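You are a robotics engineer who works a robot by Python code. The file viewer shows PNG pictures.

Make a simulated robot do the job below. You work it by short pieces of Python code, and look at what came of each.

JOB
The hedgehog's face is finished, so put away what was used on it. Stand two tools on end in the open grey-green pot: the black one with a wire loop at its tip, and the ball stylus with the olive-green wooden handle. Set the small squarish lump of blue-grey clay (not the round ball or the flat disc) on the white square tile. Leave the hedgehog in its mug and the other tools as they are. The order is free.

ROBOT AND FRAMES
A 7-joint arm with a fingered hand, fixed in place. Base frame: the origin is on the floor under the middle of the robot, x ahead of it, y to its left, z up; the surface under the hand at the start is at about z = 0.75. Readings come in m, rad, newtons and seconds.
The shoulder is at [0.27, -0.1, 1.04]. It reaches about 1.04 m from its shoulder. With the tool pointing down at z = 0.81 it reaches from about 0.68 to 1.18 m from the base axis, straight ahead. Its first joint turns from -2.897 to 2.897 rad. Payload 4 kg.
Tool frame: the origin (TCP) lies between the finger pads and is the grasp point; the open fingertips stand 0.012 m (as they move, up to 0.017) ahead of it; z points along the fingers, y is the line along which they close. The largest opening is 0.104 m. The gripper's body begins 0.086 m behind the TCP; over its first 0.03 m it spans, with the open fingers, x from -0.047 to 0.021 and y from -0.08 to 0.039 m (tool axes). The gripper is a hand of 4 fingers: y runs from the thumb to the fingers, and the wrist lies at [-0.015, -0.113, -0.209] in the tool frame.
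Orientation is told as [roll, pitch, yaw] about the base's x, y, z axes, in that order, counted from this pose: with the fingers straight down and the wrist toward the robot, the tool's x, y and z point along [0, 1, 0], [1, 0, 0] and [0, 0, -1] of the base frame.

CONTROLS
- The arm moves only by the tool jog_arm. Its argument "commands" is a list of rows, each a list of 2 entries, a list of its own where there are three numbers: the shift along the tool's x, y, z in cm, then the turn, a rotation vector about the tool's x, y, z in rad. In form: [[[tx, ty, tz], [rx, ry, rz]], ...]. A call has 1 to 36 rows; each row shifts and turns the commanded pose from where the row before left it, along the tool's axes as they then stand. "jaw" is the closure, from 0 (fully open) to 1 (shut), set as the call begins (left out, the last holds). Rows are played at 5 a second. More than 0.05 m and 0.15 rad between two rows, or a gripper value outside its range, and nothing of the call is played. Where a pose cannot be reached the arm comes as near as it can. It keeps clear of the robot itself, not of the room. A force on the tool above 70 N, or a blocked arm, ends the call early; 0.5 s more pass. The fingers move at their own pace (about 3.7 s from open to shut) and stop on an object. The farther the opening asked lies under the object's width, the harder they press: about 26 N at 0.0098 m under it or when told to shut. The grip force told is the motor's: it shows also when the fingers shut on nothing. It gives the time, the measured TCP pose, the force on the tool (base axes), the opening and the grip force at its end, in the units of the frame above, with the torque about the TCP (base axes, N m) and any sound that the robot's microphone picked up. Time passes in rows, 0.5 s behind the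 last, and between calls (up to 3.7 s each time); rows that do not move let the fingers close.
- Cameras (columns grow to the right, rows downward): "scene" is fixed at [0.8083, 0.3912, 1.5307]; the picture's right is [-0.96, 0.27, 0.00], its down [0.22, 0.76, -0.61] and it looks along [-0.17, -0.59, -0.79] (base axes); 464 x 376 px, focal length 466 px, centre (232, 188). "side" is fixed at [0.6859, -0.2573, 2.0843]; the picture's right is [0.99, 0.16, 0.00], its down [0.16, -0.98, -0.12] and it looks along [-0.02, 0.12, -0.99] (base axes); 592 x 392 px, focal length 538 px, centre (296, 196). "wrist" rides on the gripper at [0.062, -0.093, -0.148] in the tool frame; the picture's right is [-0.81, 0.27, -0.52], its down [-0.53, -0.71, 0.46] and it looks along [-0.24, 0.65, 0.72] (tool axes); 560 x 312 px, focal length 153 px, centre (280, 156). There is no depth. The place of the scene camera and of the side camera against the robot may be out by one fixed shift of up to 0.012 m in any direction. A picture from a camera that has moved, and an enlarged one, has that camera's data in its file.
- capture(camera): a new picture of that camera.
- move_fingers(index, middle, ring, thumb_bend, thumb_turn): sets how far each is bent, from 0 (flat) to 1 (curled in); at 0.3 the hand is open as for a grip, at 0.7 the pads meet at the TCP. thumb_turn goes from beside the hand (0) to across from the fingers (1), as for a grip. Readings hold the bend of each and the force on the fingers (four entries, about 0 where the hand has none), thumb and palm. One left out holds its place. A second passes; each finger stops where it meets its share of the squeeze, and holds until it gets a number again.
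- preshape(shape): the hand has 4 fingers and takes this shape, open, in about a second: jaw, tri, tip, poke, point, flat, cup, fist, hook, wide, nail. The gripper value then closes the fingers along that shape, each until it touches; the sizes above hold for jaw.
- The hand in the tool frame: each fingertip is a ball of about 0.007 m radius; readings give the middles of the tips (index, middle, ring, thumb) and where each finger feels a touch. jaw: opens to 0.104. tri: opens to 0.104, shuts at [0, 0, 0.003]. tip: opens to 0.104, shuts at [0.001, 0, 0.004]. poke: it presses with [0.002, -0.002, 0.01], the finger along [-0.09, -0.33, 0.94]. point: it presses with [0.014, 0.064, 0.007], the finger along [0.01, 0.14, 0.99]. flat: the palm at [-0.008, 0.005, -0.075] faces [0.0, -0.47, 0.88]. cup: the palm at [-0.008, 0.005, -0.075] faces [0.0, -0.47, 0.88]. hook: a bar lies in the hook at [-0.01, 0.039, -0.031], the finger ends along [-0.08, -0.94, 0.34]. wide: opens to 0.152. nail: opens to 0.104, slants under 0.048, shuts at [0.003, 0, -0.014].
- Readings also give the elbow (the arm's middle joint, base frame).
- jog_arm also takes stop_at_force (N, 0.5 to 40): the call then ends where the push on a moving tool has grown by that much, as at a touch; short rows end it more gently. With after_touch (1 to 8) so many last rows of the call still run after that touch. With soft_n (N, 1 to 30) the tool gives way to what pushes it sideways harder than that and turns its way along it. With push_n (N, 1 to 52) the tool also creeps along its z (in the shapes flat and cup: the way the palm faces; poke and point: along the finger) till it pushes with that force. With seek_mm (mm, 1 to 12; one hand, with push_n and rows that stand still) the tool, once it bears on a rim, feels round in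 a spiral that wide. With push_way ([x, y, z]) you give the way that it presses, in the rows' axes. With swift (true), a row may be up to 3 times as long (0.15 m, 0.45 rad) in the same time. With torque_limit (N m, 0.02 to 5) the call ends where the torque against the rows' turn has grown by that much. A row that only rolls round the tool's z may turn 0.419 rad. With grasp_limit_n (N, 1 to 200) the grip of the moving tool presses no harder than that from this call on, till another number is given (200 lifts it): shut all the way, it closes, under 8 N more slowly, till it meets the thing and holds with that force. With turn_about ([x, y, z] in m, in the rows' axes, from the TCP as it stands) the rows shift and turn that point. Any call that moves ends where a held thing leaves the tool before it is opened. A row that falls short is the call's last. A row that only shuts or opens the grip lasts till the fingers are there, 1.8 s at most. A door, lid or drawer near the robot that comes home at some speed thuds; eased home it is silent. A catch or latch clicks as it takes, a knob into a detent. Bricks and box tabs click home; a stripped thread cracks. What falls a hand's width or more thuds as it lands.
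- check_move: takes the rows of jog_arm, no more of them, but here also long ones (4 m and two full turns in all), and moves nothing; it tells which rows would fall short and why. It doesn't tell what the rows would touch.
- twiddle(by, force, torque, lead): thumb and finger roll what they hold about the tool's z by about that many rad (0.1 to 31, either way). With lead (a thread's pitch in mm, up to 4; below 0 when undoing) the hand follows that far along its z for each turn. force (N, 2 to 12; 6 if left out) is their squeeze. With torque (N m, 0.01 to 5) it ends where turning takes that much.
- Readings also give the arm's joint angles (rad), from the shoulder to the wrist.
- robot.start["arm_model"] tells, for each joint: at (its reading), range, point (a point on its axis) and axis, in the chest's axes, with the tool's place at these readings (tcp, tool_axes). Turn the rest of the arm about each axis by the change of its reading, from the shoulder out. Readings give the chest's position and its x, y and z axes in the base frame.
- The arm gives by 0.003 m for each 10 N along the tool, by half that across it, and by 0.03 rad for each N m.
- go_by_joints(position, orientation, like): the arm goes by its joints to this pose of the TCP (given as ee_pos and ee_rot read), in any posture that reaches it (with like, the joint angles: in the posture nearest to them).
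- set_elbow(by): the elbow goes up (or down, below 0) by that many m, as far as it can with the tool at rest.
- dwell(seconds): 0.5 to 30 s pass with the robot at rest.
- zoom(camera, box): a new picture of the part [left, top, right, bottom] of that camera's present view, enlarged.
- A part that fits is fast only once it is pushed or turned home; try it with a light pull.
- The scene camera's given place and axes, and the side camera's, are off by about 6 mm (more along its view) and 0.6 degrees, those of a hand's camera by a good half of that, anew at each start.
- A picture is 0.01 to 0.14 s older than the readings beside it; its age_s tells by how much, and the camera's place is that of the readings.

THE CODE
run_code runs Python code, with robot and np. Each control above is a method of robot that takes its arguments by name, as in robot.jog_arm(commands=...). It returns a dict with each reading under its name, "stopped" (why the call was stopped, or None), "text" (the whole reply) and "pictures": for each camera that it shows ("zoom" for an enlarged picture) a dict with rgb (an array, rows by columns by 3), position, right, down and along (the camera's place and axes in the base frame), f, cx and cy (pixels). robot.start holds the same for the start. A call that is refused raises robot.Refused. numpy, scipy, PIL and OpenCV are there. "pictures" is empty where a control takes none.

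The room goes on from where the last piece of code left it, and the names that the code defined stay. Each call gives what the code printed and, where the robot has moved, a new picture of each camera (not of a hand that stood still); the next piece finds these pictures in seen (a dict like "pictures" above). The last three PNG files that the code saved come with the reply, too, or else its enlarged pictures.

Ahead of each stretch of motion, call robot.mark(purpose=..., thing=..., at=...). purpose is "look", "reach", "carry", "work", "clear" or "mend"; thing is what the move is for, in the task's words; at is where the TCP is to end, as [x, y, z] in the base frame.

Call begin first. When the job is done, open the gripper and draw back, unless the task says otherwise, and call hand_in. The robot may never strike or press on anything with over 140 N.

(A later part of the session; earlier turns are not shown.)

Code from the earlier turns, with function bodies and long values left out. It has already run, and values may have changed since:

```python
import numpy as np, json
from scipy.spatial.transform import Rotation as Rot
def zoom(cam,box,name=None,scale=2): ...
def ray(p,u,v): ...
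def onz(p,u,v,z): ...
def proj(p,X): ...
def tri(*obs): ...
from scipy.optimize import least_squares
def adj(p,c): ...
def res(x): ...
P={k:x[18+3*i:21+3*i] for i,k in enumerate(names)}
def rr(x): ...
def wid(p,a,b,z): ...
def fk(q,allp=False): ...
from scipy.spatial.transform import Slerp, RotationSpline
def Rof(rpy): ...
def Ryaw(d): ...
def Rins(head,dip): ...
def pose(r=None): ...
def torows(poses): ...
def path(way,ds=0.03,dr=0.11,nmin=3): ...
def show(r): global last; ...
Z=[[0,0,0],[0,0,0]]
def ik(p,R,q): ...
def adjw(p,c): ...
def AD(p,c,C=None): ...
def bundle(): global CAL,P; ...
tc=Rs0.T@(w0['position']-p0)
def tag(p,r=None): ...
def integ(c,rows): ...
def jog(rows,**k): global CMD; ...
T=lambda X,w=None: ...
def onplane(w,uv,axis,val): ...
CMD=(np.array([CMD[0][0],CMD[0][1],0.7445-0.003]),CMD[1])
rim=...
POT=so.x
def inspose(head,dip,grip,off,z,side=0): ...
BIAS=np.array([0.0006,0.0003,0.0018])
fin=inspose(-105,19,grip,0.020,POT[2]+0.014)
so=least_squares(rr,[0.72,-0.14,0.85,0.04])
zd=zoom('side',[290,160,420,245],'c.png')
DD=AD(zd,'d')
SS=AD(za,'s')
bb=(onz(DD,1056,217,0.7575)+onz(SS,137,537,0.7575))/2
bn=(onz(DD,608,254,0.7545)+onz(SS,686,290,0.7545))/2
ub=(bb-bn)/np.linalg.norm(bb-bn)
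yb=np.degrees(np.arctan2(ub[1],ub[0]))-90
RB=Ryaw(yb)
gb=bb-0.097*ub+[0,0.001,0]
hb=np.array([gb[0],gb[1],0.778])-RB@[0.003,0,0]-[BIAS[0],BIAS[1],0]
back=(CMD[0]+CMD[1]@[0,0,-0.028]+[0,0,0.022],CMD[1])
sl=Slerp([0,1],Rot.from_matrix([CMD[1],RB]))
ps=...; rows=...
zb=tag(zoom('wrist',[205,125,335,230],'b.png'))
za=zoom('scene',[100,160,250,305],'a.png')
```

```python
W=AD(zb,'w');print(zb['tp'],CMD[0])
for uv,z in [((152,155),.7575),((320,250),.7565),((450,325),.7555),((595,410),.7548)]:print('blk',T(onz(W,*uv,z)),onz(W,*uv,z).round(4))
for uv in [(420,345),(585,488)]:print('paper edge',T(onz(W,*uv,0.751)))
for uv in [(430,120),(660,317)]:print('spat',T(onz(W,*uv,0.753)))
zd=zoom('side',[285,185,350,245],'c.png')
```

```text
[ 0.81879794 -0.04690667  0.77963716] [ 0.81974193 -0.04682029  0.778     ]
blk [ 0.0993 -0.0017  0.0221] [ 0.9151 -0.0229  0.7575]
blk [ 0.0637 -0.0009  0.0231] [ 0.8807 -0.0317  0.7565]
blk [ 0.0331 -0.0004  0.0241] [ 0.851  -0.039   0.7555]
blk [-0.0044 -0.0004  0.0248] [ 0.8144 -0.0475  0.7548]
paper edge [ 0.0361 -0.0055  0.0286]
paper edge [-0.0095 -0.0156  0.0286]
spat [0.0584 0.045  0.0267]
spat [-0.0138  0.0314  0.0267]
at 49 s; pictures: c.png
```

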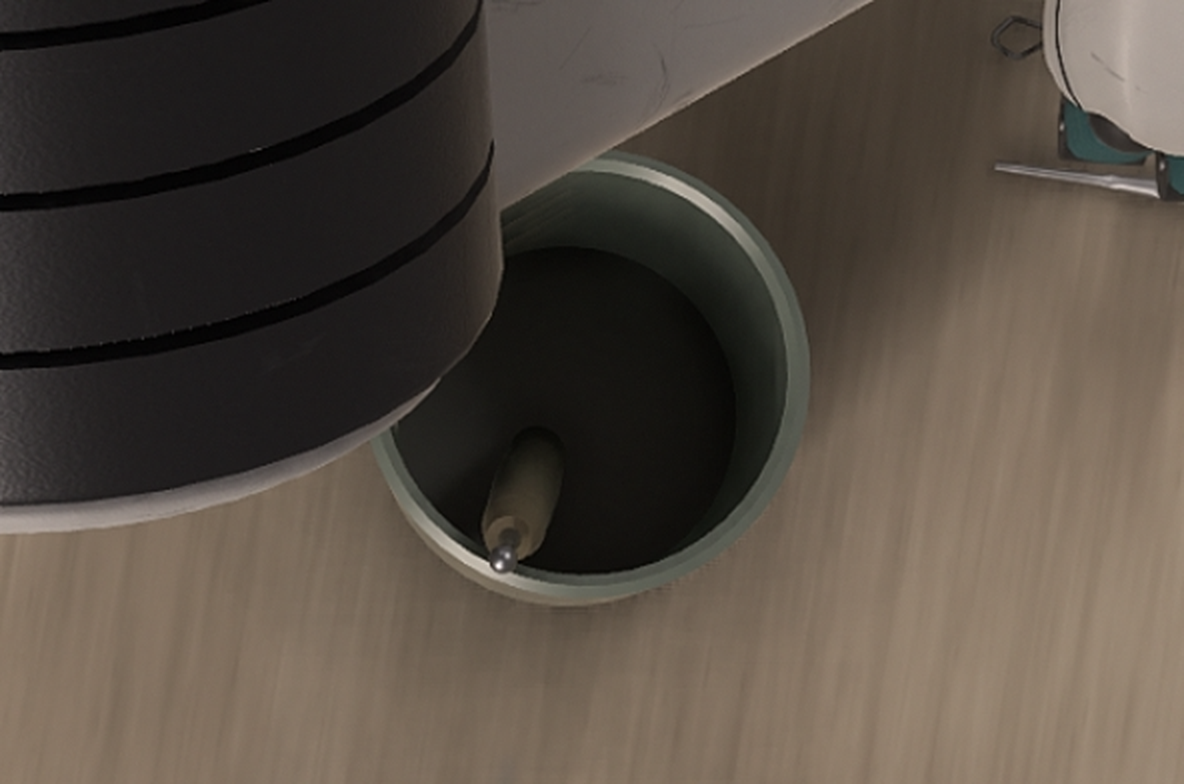

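```python
g=CMD[0]+RB@[0,0.001,0]; g[2]=0.746
robot.mark(purpose='reach',thing='black tool with a wire loop at its tip',at=[g[0],g[1],0.745])
rows,_=path([CMD,(g+[0,0,0.016],RB),(g,RB)],ds=0.006)
jog(rows,stop_at_force=3)
r=jog([Z]*6,push_n=3)
if r['ft_force'][2]>1.5:
    jog([Z]*5,jaw=1.0,grasp_limit_n=5,push_n=3)
zb=tag(zoom('wrist',[205,125,335,230],'b.png'))
```

```text
time: 50.8
ee_pos: [0.8209, -0.0476, 0.7474]
ee_rot: [0.002, -0.001, -1.341]
ft_force: [-0.1, -0.5, 1.1]
wrist_torque: [0.0, -0.02, 0.02]
gripper_width: 0.0193
grasp_force: 0.1
shape: nail
bend: [0.72, 0.93, 0.95, 0.5, 1.0]
finger forces: [0.0, 0.1, 0.0, 0.0, 0.1, 0.0]
fingertips: [[0.002, 0.0176, -0.0125], [-0.0082, -0.0047, -0.0473], [-0.0252, -0.007, -0.0548], [0.0021, -0.018, -0.0151]]
joint angles: [0.188, 0.995, 0.663, 1.876, 1.707, -1.216, -0.417]
elbow: [0.6402, -0.1435, 1.2436]
joints allow a turn about the tool's z of: [4.538, -5.411]
chest position: [0.272, -0.001, 1.0389]
chest axes: [[1.0, 0.0, -0.0019], [0.0, 1.0, 0.0007], [0.0019, -0.0007, 1.0]]
stopped: None | meas-cmd [0.0009 0.0002 0.0014] [-0.001 -0.002 -0.002]
time: 52.1
ee_pos: [0.8201, -0.0469, 0.7439]
ee_rot: [0.001, -0.006, -1.341]
ft_force: [-0.3, 0.1, 3.2]
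mean force: [-0.06, -0.26, 1.23]
wrist_torque: [-0.1, -0.04, 0.01]
gripper_width: 0.0197
grasp_force: 0.2
shape: nail
bend: [0.72, 0.93, 0.95, 0.5, 1.0]
finger forces: [4.2, 0.1, 0.1, 0.1, 0.0, 0.1]
fingertips: [[0.003, 0.0167, -0.0143], [-0.0082, -0.0047, -0.0473], [-0.0252, -0.007, -0.0548], [0.0021, -0.018, -0.0151]]
touch: [[0.0009, 0.0335, -0.0125], -, -, -]
joint angles: [0.185, 1.002, 0.66, 1.874, 1.702, -1.216, -0.41]
elbow: [0.6419, -0.1454, 1.2397]
joints allow a turn about the tool's z of: [4.538, -5.411]
chest position: [0.2719, -0.001, 1.0389]
chest axes: [[1.0, 0.0, -0.0018], [0.0, 1.0, 0.0007], [0.0018, -0.0007, 1.0]]
stopped: None | meas-cmd [ 0.0001  0.0009 -0.0021] [-0.006 -0.002 -0.002]
time: 55.0
ee_pos: [0.8205, -0.0471, 0.7431]
ee_rot: [0.001, -0.004, -1.341]
ft_force: [-0.1, -0.5, 2.5]
mean force: [0.1, -0.14, 3.12]
wrist_torque: [0.0, -0.03, 0.02]
gripper_width: 0.0043
grasp_force: 5.4
shape: nail
bend: [0.76, 1.0, 1.0, 0.5, 1.0]
finger forces: [6.2, 0.0, 0.0, 0.0, 4.8, 0.0]
fingertips: [[0.0044, 0.006, -0.0139], [-0.0085, -0.0027, -0.0563], [-0.0245, -0.0055, -0.0646], [0.0031, -0.0108, -0.0158]]
touch: [[0.0035, 0.0042, -0.0094], -, -, [0.0027, -0.0052, -0.013]]
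joint angles: [0.185, 1.004, 0.658, 1.874, 1.702, -1.213, -0.41]
elbow: [0.6404, -0.1415, 1.2447]
joints allow a turn about the tool's z of: [4.538, -5.411]
chest position: [0.2719, -0.001, 1.0389]
chest axes: [[1.0, 0.0, -0.0018], [0.0, 1.0, 0.0007], [0.0018, -0.0007, 1.0]]
stopped: None | meas-cmd [ 0.0005  0.0007 -0.0029] [-0.004 -0.002 -0.002]
at 55 s; pictures: scene, wrist, side, b.png
```

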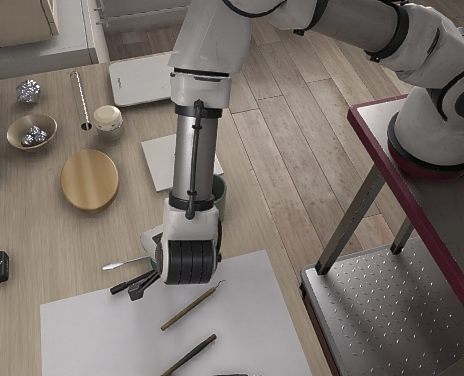

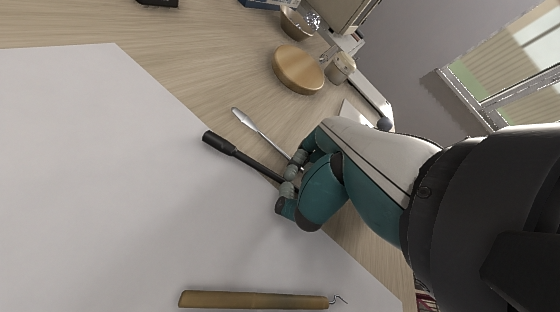

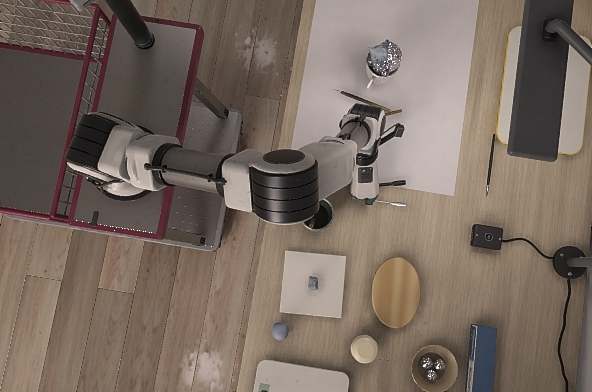

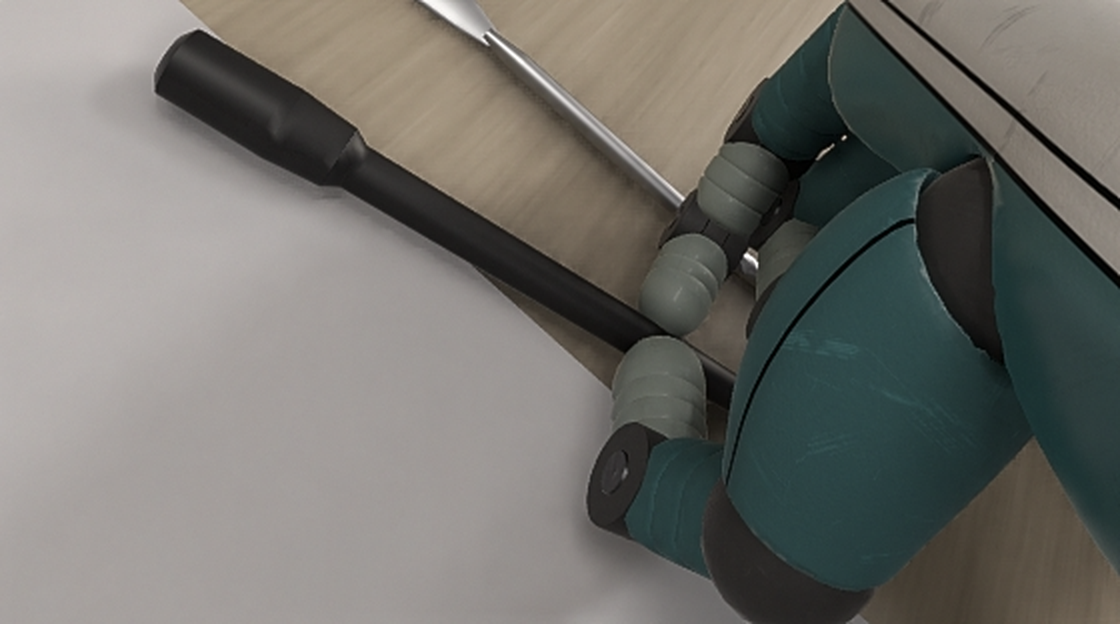

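```python
CMD=(np.array([CMD[0][0],CMD[0][1],0.7431-0.0025]),CMD[1])
robot.mark(purpose='carry',thing='black tool with a wire loop at its tip',at=[0.725,-0.16,0.85])
jog([[[0,0,-0.4],[0,0,0]]]+[[[0,0,-0.8],[0,0,0]]]*6)
zb=tag(zoom('wrist',[190,110,330,235],'b.png'));za=zoom('scene',[85,225,205,325],'a.png');zd=zoom('side',[290,150,430,245],'c.png')
```

```text
time: 56.7
ee_pos: [0.8197, -0.0468, 0.7939]
ee_rot: [0.0, -0.001, -1.341]
ft_force: [0.0, 0.9, 0.1]
wrist_torque: [0.01, -0.02, -0.01]
gripper_width: 0.0036
grasp_force: 4.7
shape: nail
bend: [0.75, 1.0, 1.0, 0.5, 1.0]
finger forces: [3.2, 0.1, 0.0, 0.1, 3.4, 0.0]
fingertips: [[0.0044, 0.006, -0.0139], [-0.0085, -0.0027, -0.0563], [-0.0245, -0.0055, -0.0646], [0.0031, -0.0108, -0.0158]]
touch: [[0.0019, 0.002, -0.0106], -, -, [0.0028, -0.0047, -0.0114]]
joint angles: [0.208, 0.904, 0.698, 1.894, 1.78, -1.236, -0.483]
elbow: [0.6213, -0.1487, 1.2763]
joints allow a turn about the tool's z of: [4.538, -5.411]
chest position: [0.272, -0.001, 1.0389]
chest axes: [[1.0, 0.0, -0.0019], [0.0, 1.0, 0.0007], [0.0019, -0.0007, 1.0]]
stopped: None | meas-cmd [-0.0003  0.001   0.0013] [-0.001 -0.    -0.002]
at 57 s; pictures: scene, wrist, side, b.png, a.png, c.png
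```

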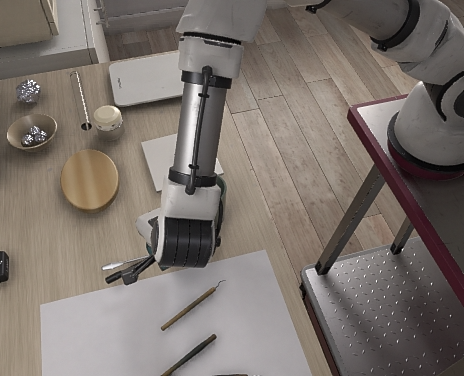

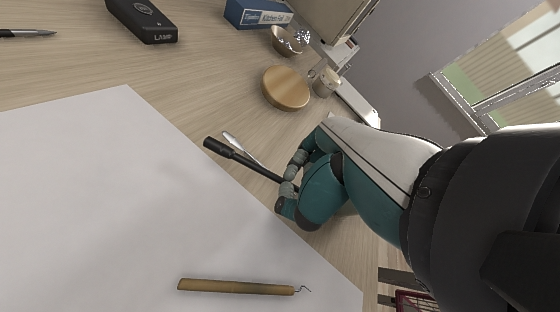

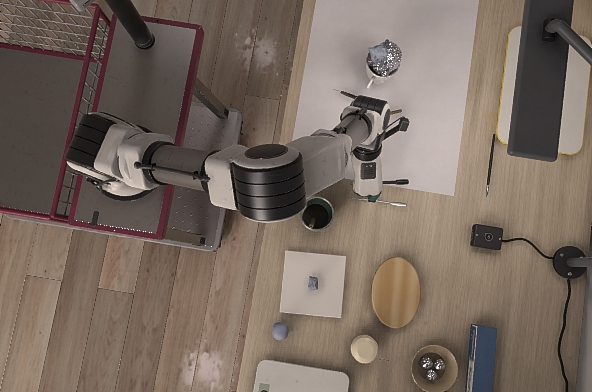

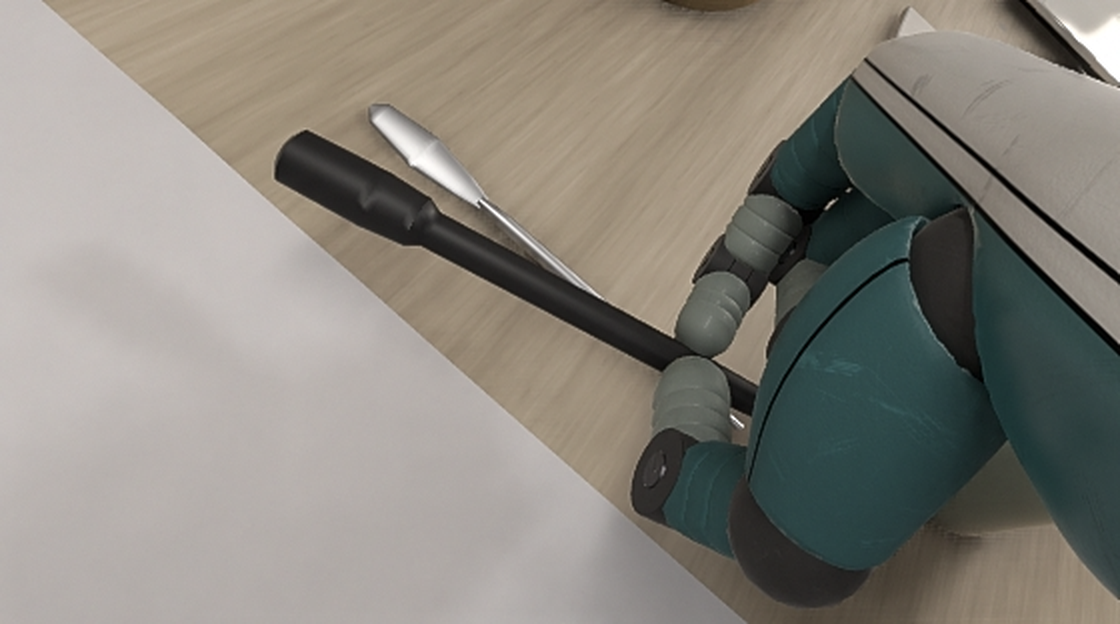

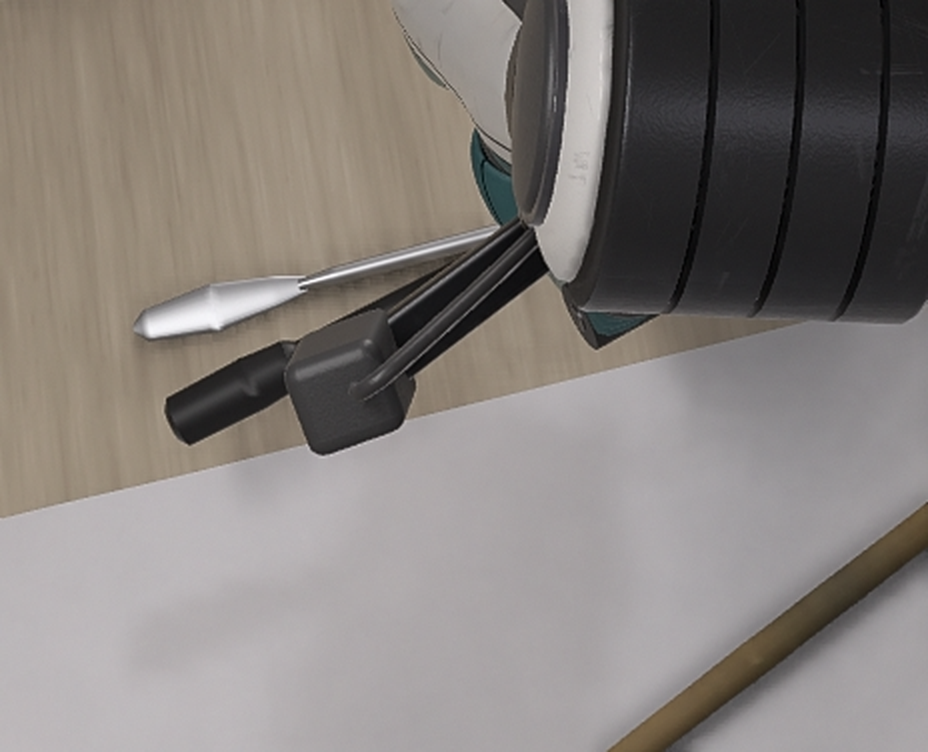

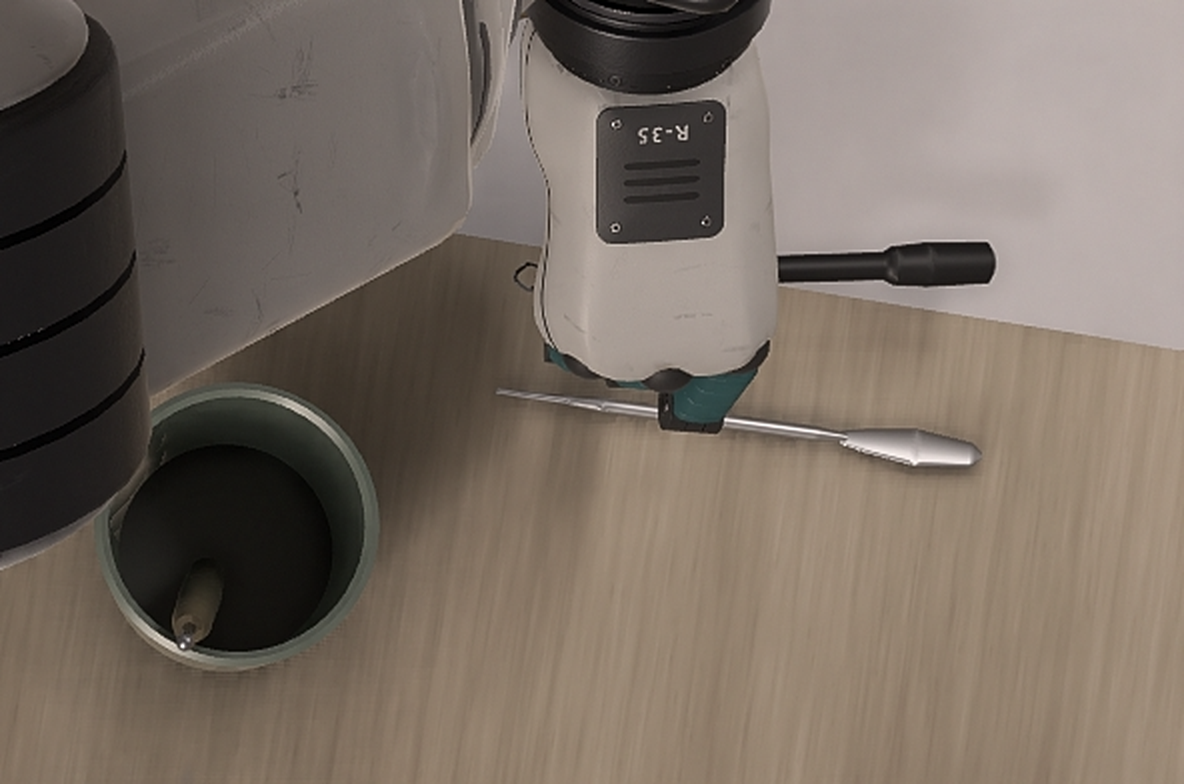

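```python
X,e=tri((AD(zb,'w'),288,155),(AD(za,'s'),174,422),(AD(zd,'d'),995,262));butt=T(X);print(X,e,butt)
DD=AD(zd,'d');print('stylus ball',onz(DD,185,643,0.881).round(4),'neck',onz(DD,190,630,0.858).round(4),'butt',onz(DD,206,577,0.757).round(4))
print('spatula',onz(DD,497,391,.753).round(4),P['spat_tip'].round(4),onz(DD,982,455,.753).round(4),P['spat_butt'].round(4))
grip=np.array([0.003,-0.0015,-0.011])
fin=inspose(-97,19,grip,0.014,POT[2]+0.0105,side=0.012)
pre=inspose(-97,19,grip,0.014,POT[2]+0.116,side=0.012)
sl=Slerp([0,1],Rot.from_matrix([CMD[1],pre[1]]))
way=[CMD,(CMD[0]+[-0.018,-0.015,0.085],sl(0.3).as_matrix()),(pre[0]+[0.04,0.05,0.004],sl(0.8).as_matrix()),pre]
rows,ps=path(way,ds=0.025,dr=0.1)
ok=True
for p,R in ps:
    b=p+R@butt;d=np.linalg.norm(b[:2]-POT[:2]);print(p.round(3),b.round(3),d.round(3))
    if b[2]<0.775 or (d<0.06 and b[2]<POT[2]+0.012):ok=False
print('final butt',fin[0]+fin[1]@butt+BIAS)
t=robot.check_move(commands=rows+torows([pre,fin]))['text'];print(t,ok)
if ok and t.startswith('every'):
    robot.mark(purpose='carry',thing='black tool with a wire loop at its tip',at=fin[0].tolist())
    jog(rows)
    zb=tag(zoom('wrist',[140,80,340,240],'b.png'));za=zoom('scene',[140,105,280,235],'a.png');zd=zoom('side',[275,170,365,250],'c.png')
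```

```text
[ 0.917  -0.0253  0.7919] [0.0017, 0.0014, 0.0015] [0.0998 0.0019 0.0026]
stylus ball [ 0.7005 -0.1791  0.881 ] neck [ 0.7016 -0.1738  0.858 ] butt [ 0.7052 -0.1504  0.757 ]
spatula [ 0.783  -0.0807  0.753 ] [ 0.7829 -0.0815  0.7531] [ 0.9296 -0.0767  0.753 ] [ 0.9293 -0.0771  0.7538]
[ 0.82  -0.048  0.793] [ 0.918 -0.027  0.79 ] 0.237
[ 0.819 -0.048  0.799] [ 0.916 -0.025  0.795] 0.237
[ 0.817 -0.05   0.813] [ 0.912 -0.023  0.803] 0.235
[ 0.813 -0.052  0.831] [ 0.907 -0.02   0.815] 0.231
[ 0.81  -0.055  0.848] [ 0.9   -0.019  0.825] 0.226
[ 0.806 -0.059  0.863] [ 0.893 -0.018  0.834] 0.221
[ 0.802 -0.063  0.877] [ 0.884 -0.019  0.841] 0.214
[ 0.798 -0.067  0.889] [ 0.876 -0.02   0.847] 0.206
[ 0.794 -0.071  0.902] [ 0.866 -0.023  0.853] 0.197
[ 0.79  -0.077  0.915] [ 0.857 -0.027  0.859] 0.186
[ 0.786 -0.082  0.927] [ 0.846 -0.032  0.865] 0.175
[ 0.781 -0.089  0.938] [ 0.835 -0.039  0.87 ] 0.162
[ 0.776 -0.096  0.947] [ 0.824 -0.047  0.874] 0.148
[ 0.77  -0.104  0.953] [ 0.811 -0.056  0.876] 0.132
[ 0.764 -0.113  0.957] [ 0.798 -0.067  0.875] 0.115
[ 0.757 -0.122  0.958] [ 0.783 -0.08   0.872] 0.096
[ 0.746 -0.135  0.958] [ 0.766 -0.096  0.868] 0.072
[ 0.734 -0.151  0.957] [ 0.747 -0.116  0.864] 0.045
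[ 0.724 -0.163  0.955] [ 0.732 -0.131  0.861] 0.025
[ 0.719 -0.169  0.954] [ 0.725 -0.139  0.859] 0.015
final butt [ 0.72562041 -0.13873708  0.75512894]
every row is in reach
fingertips at the last pose, as now bent (base frame): [[0.729, -0.154, 0.851], [0.723, -0.117, 0.877], [0.721, -0.115, 0.894], [0.711, -0.15, 0.852]] True
time: 61.0
ee_pos: [0.7197, -0.1681, 0.9547]
ee_rot: [-1.24, -0.006, -0.122]
ft_force: [-0.4, -0.3, -0.3]
wrist_torque: [0.01, 0.02, 0.03]
gripper_width: 0.0036
grasp_force: 5.2
shape: nail
bend: [0.75, 1.0, 1.0, 0.5, 1.0]
finger forces: [3.4, 0.0, 0.0, 0.0, 3.4, 0.0]
fingertips: [[0.0044, 0.006, -0.0139], [-0.0085, -0.0027, -0.0563], [-0.0245, -0.0055, -0.0646], [0.0031, -0.0108, -0.0158]]
touch: [[0.002, 0.0017, -0.0107], -, -, [0.0032, -0.0054, -0.0124]]
joint angles: [0.171, 0.611, 0.628, 2.351, 1.375, -1.602, -1.695]
elbow: [0.5399, -0.1206, 1.3703]
joints allow a turn about the tool's z of: [5.585, -1.047]
chest position: [0.2718, -0.001, 1.0389]
chest axes: [[1.0, 0.0001, -0.0018], [-0.0001, 1.0, 0.0007], [0.0018, -0.0007, 1.0]]
stopped: None | meas-cmd [0.0002 0.0005 0.0007] [-0.002 -0.006  0.   ]
at 61 s; pictures: scene, wrist, side, b.png, a.png, c.png
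```

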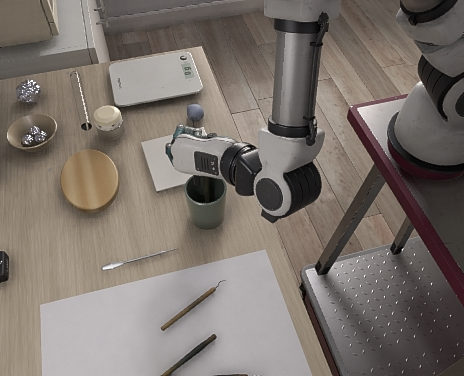

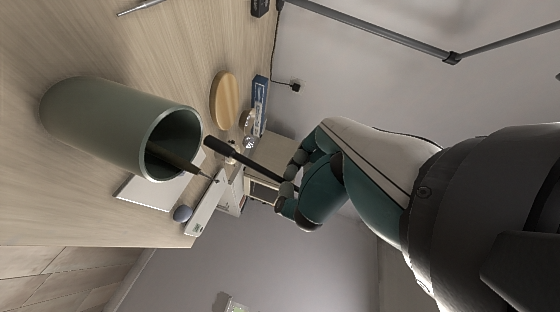

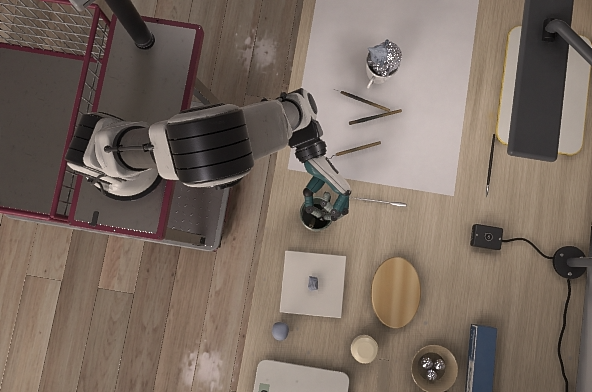

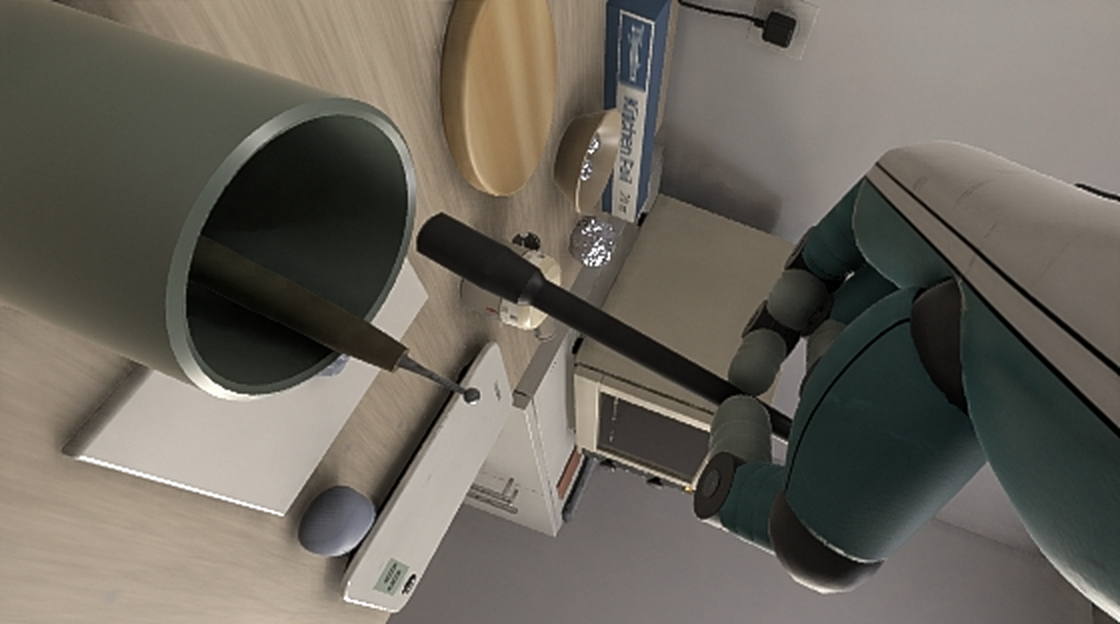

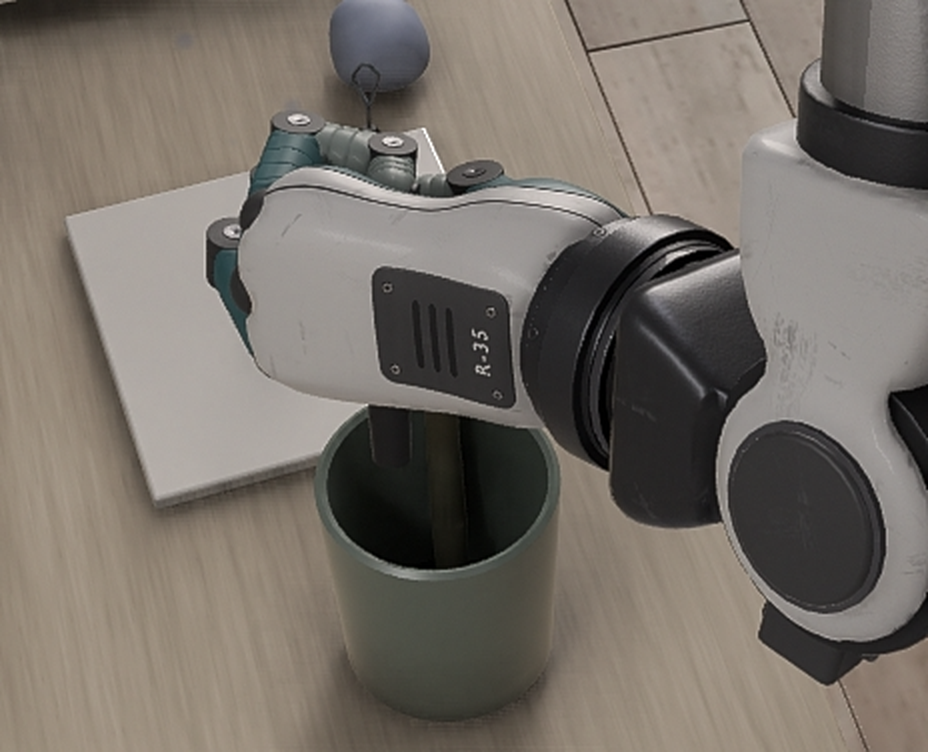

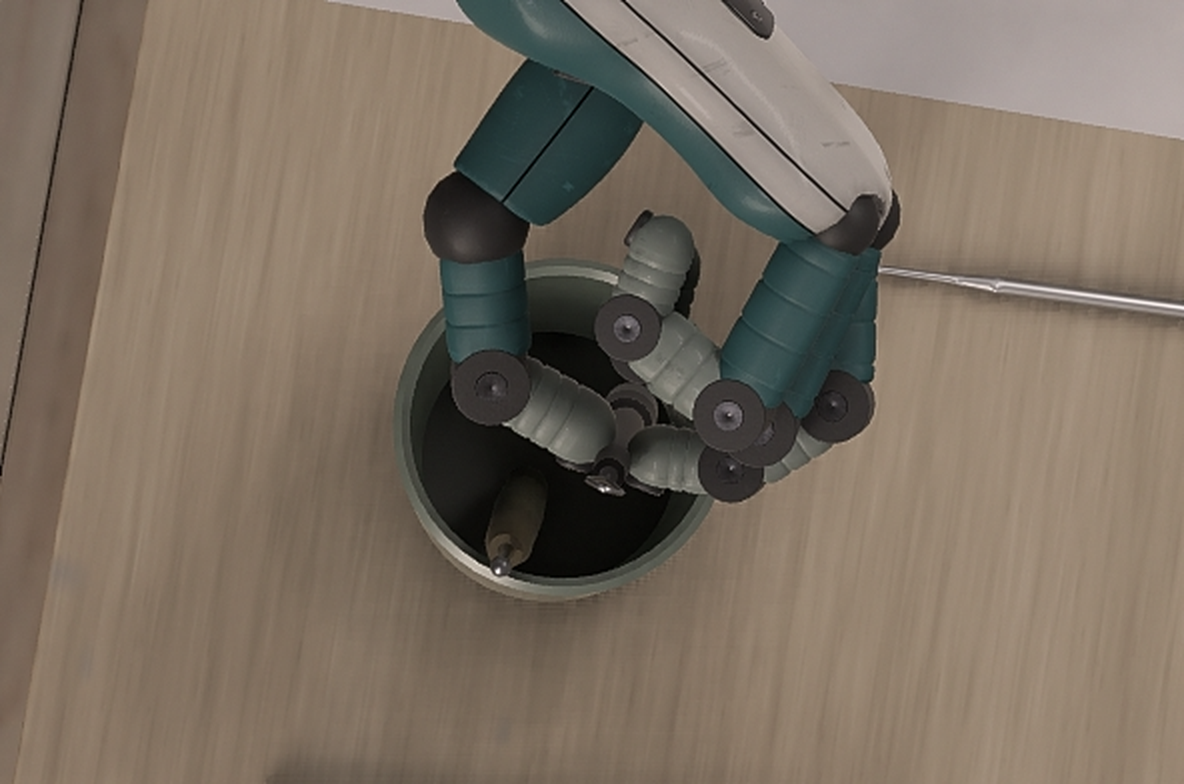

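```python
print('butt',tri((AD(zb,'w'),428,232),(AD(za,'s'),391,455)),'ball',tri((AD(zb,'w'),472,396),(AD(zd,'d'),501,567)))
rows,_=path([CMD,fin],ds=0.008)
jog(rows,stop_at_force=2)
zb=tag(zoom('wrist',[180,110,370,260],'b.png'));zd=zoom('side',[275,170,365,250],'c.png')
```

```text
butt (array([ 0.7246, -0.139 ,  0.8611]), [0.0005, 0.0005]) ball (array([ 0.7001, -0.1791,  0.8806]), [0.0005, 0.0005])
time: 65.8
ee_pos: [0.7202, -0.1681, 0.8505]
ee_rot: [-1.24, -0.006, -0.124]
ft_force: [0.3, 0.3, -0.8]
wrist_torque: [0.01, -0.01, 0.01]
gripper_width: 0.003
grasp_force: 4.8
shape: nail
bend: [0.75, 1.0, 1.0, 0.5, 1.0]
finger forces: [3.8, 0.0, 0.0, 0.1, 3.9, 0.0]
fingertips: [[0.0044, 0.006, -0.0139], [-0.0085, -0.0027, -0.0563], [-0.0245, -0.0055, -0.0646], [0.0031, -0.0108, -0.0158]]
touch: [[0.002, 0.0011, -0.0101], -, -, [0.0036, -0.0045, -0.0116]]
joint angles: [0.089, 0.888, 0.515, 2.306, 1.281, -1.686, -1.491]
elbow: [0.6211, -0.1128, 1.2782]
joints allow a turn about the tool's z of: [5.585, -1.222]
chest position: [0.2719, -0.001, 1.0389]
chest axes: [[1.0, 0.0, -0.0019], [0.0, 1.0, 0.0007], [0.0019, -0.0007, 1.0]]
stopped: None | meas-cmd [0.0007 0.0005 0.002 ] [-0.002 -0.006 -0.002]
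at 66 s; pictures: scene, wrist, side, b.png, c.png
```

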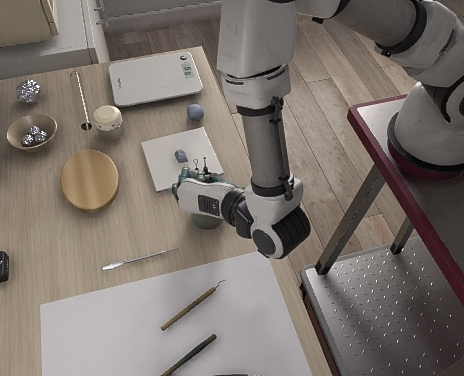

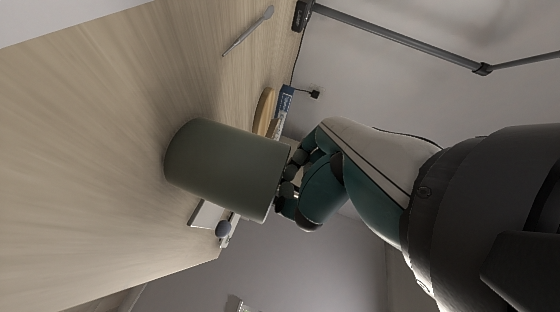

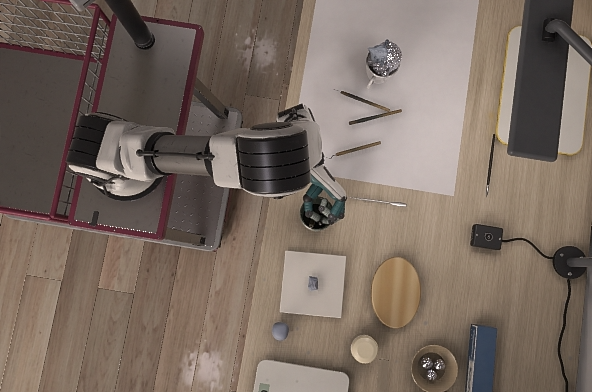

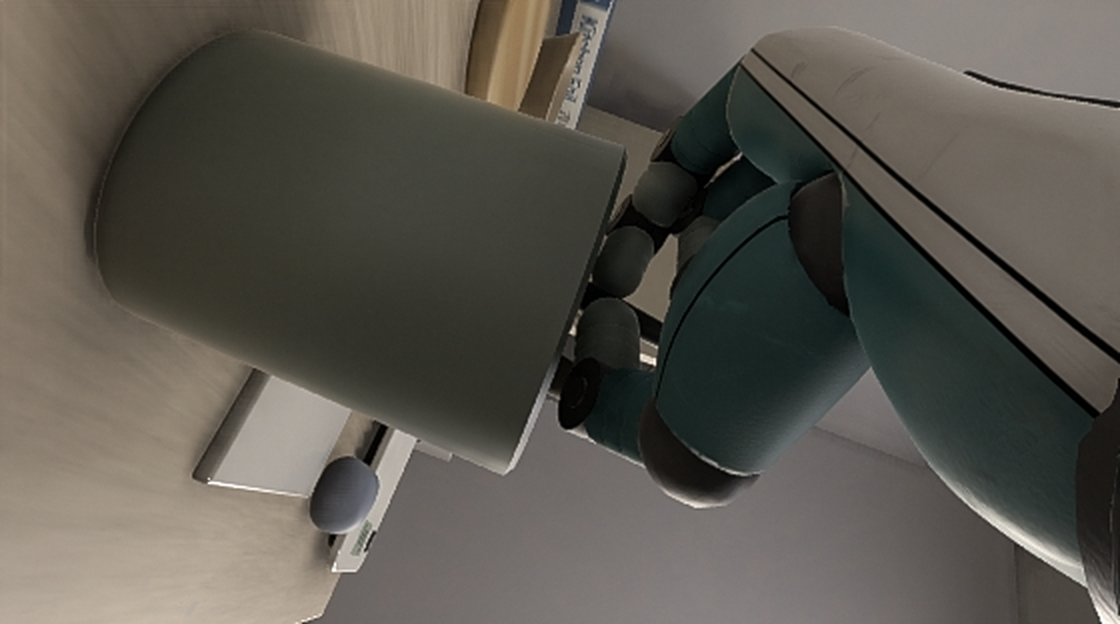

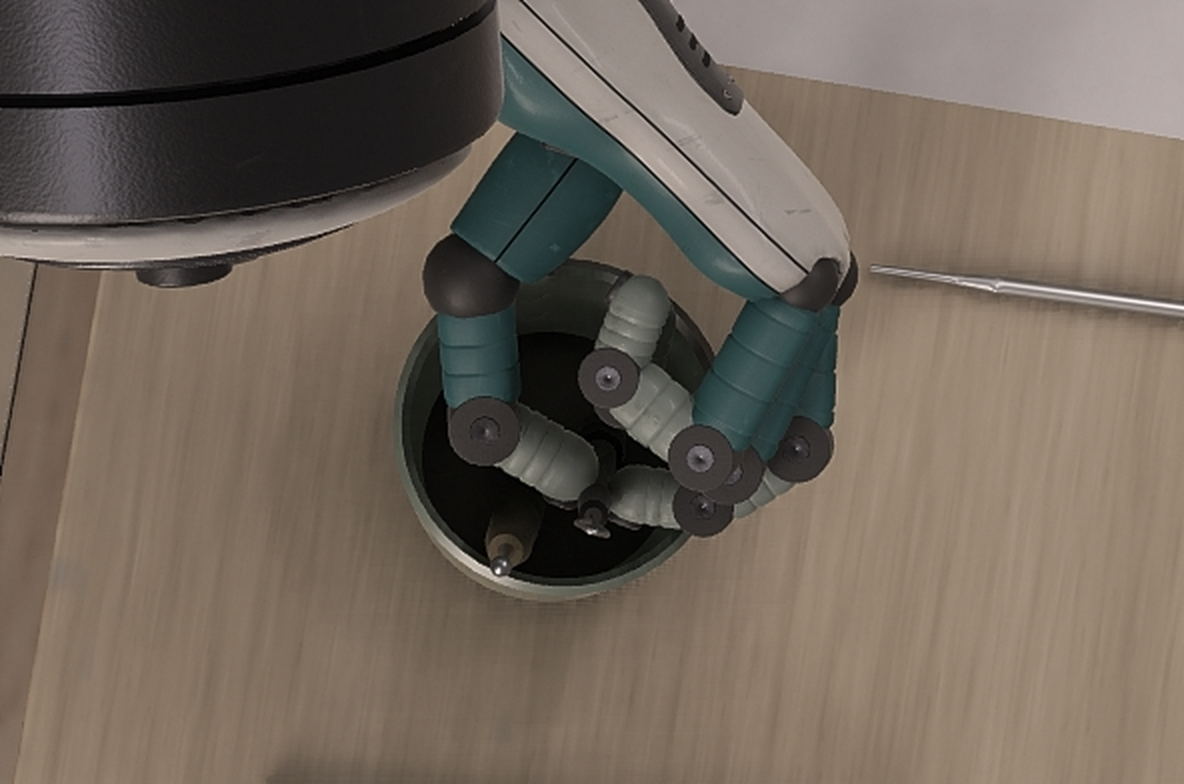

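```python
robot.mark(purpose='clear',thing='black tool with a wire loop at its tip',at=[0.735,-0.085,1.0])
jog([Z]*3,jaw=0.77)
zb=tag(zoom('wrist',[180,110,370,260],'b.png'));zd=zoom('side',[275,170,365,250],'c.png')
```

```text
time: 67.2
ee_pos: [0.7201, -0.168, 0.8505]
ee_rot: [-1.24, -0.006, -0.124]
ft_force: [0.4, 0.2, -0.2]
mean force: [0.28, -0.05, 0.15]
wrist_torque: [-0.01, 0.01, 0.0]
gripper_width: 0.0238
grasp_force: 0.1
shape: nail
bend: [0.71, 0.93, 0.95, 0.5, 1.0]
finger forces: [0.1, 0.1, 0.1, 0.0, 0.0, 0.1]
fingertips: [[0.0023, 0.019, -0.0142], [-0.0087, -0.0038, -0.0475], [-0.0257, -0.007, -0.0563], [0.0037, -0.0189, -0.0152]]
joint angles: [0.089, 0.888, 0.515, 2.307, 1.281, -1.686, -1.489]
elbow: [0.6211, -0.1128, 1.2782]
joints allow a turn about the tool's z of: [5.585, -1.222]
chest position: [0.2719, -0.001, 1.0389]
chest axes: [[1.0, 0.0, -0.0018], [0.0, 1.0, 0.0007], [0.0018, -0.0007, 1.0]]
stopped: None | meas-cmd [0.0006 0.0006 0.002 ] [-0.002 -0.006 -0.002]
at 67 s; pictures: scene, wrist, side, b.png, c.png
```

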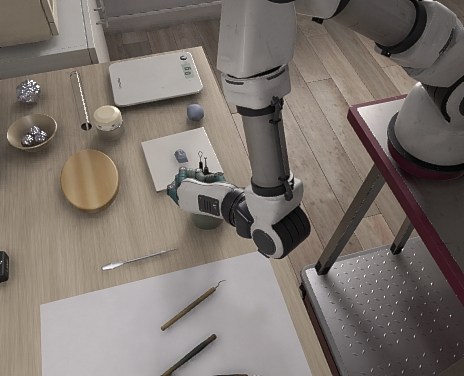

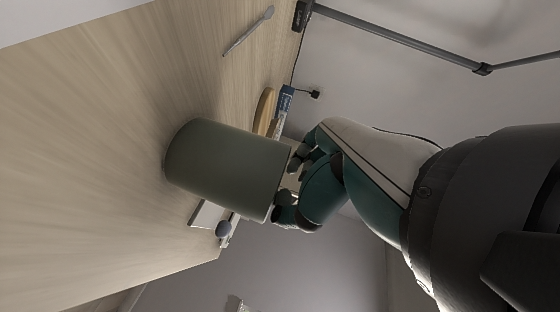

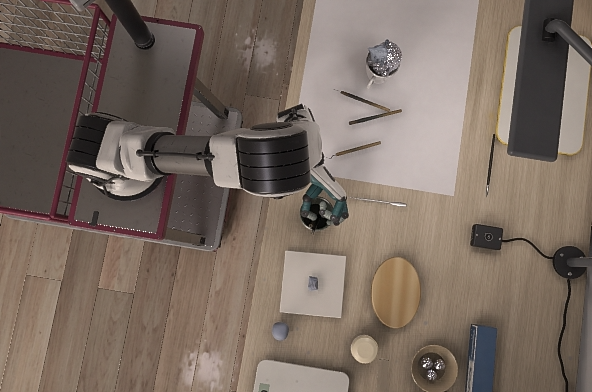

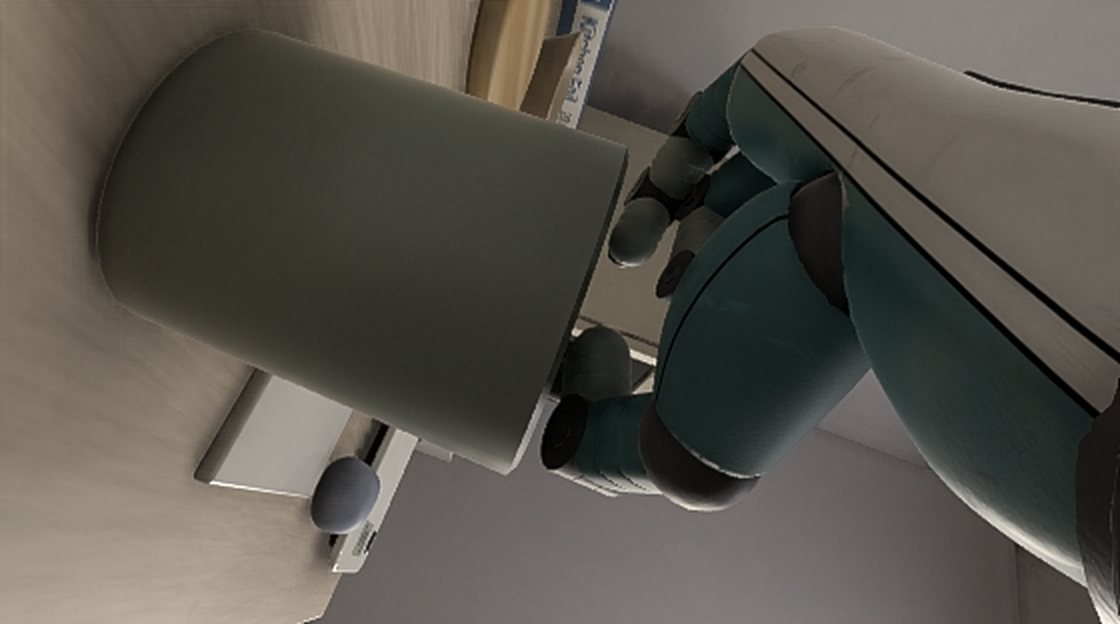

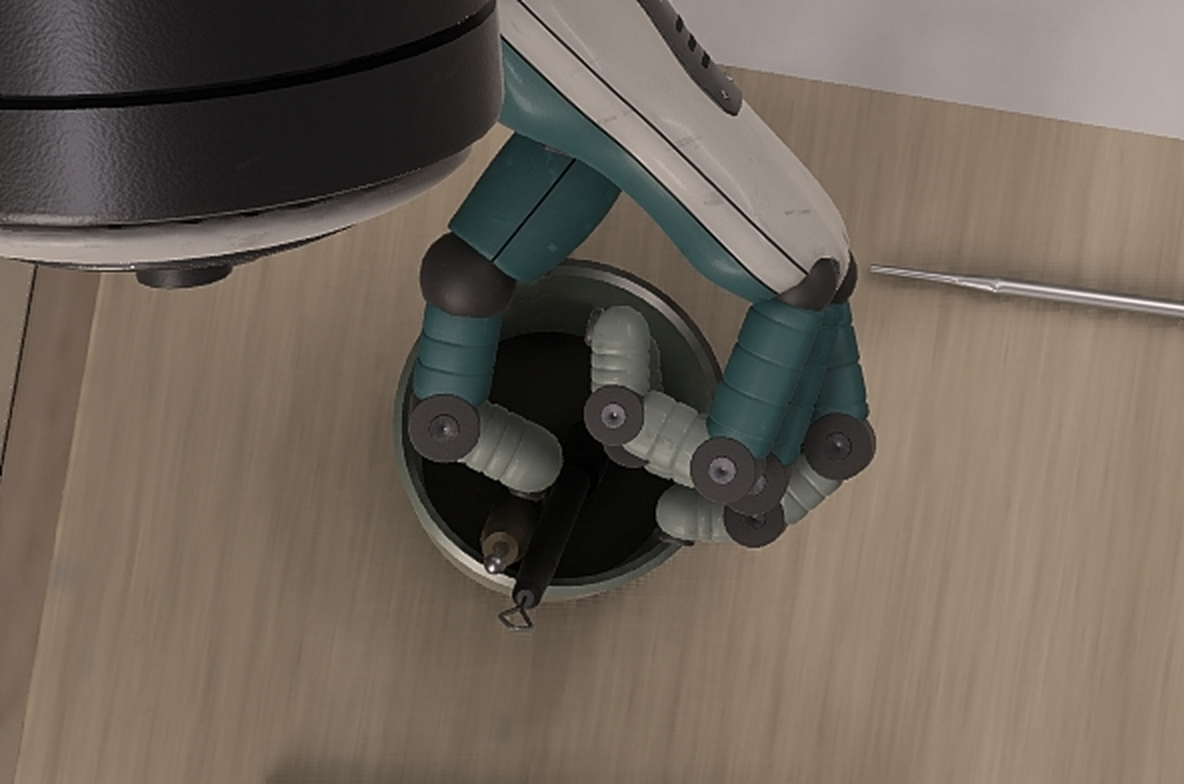

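```python
endp=np.array([0.745,-0.075,0.99])
robot.mark(purpose='clear',thing='black tool with a wire loop at its tip',at=endp.tolist())
rows,ps=path([CMD,(CMD[0]+CMD[1]@[0,0,-0.028]+[0,0,0.025],CMD[1]),(endp,Rins(-105,32))],ds=0.022,dr=0.08)
t=robot.check_move(commands=rows)['text'];print(len(rows),t)
if t.startswith('every'):
    jog(rows[:2]);jog(rows[2:],jaw=0.0)
zb=tag(zoom('wrist',[90,60,330,240],'b.png'));zd=zoom('side',[250,20,480,350],'c.png');za=zoom('scene',[120,100,280,240],'a.png')
```

```text
10 every row is in reach
fingertips at the last pose, as now bent (base frame): [[0.767, -0.066, 0.996], [0.751, -0.038, 1.023], [0.747, -0.038, 1.041], [0.731, -0.055, 0.996]]
time: 68.0
ee_pos: [0.7204, -0.1532, 0.8684]
ee_rot: [-1.24, -0.006, -0.124]
ft_force: [0.4, -0.2, 0.5]
wrist_torque: [0.01, 0.0, 0.0]
gripper_width: 0.0239
grasp_force: 0.0
shape: nail
bend: [0.71, 0.93, 0.95, 0.5, 1.0]
finger forces: [0.0, 0.1, 0.1, 0.0, 0.0, 0.0]
fingertips: [[0.0023, 0.019, -0.0142], [-0.0093, -0.0038, -0.0473], [-0.0257, -0.007, -0.0563], [0.0037, -0.0189, -0.0152]]
joint angles: [0.08, 0.855, 0.553, 2.3, 1.323, -1.695, -1.524]
elbow: [0.613, -0.1035, 1.2922]
joints allow a turn about the tool's z of: [5.585, -1.222]
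chest position: [0.2719, -0.001, 1.0389]
chest axes: [[1.0, -0.0001, -0.0018], [0.0001, 1.0, 0.0006], [0.0018, -0.0006, 1.0]]
stopped: None | meas-cmd [-0.0005  0.0013  0.0022] [-0.002 -0.006 -0.002]
time: 70.0
ee_pos: [0.7464, -0.0714, 0.9904]
ee_rot: [-1.013, -0.001, -0.261]
ft_force: [-0.1, 0.0, -0.8]
wrist_torque: [0.04, -0.02, 0.0]
gripper_width: 0.0969
grasp_force: 0.0
shape: nail
bend: [0.31, 0.93, 0.95, 0.34, 0.97]
finger forces: [0.0, 0.0, 0.0, 0.0, 0.1, 0.0]
fingertips: [[-0.0001, 0.0569, 0.0027], [-0.0093, -0.0038, -0.0473], [-0.0257, -0.007, -0.0563], [0.0005, -0.0595, 0.0015]]
joint angles: [0.119, 0.574, 0.77, 2.096, 1.672, -1.581, -1.778]
elbow: [0.5246, -0.1031, 1.3812]
joints allow a turn about the tool's z of: [5.236, -1.047]
chest position: [0.2718, -0.0008, 1.0389]
chest axes: [[1.0, 0.0, -0.0018], [0.0, 1.0, 0.0005], [0.0018, -0.0005, 1.0]]
stopped: None | meas-cmd [0.0014 0.0036 0.0004] [-0.001 -0.001  0.001]
at 71 s; pictures: scene, wrist, side, b.png, c.png, a.png
```

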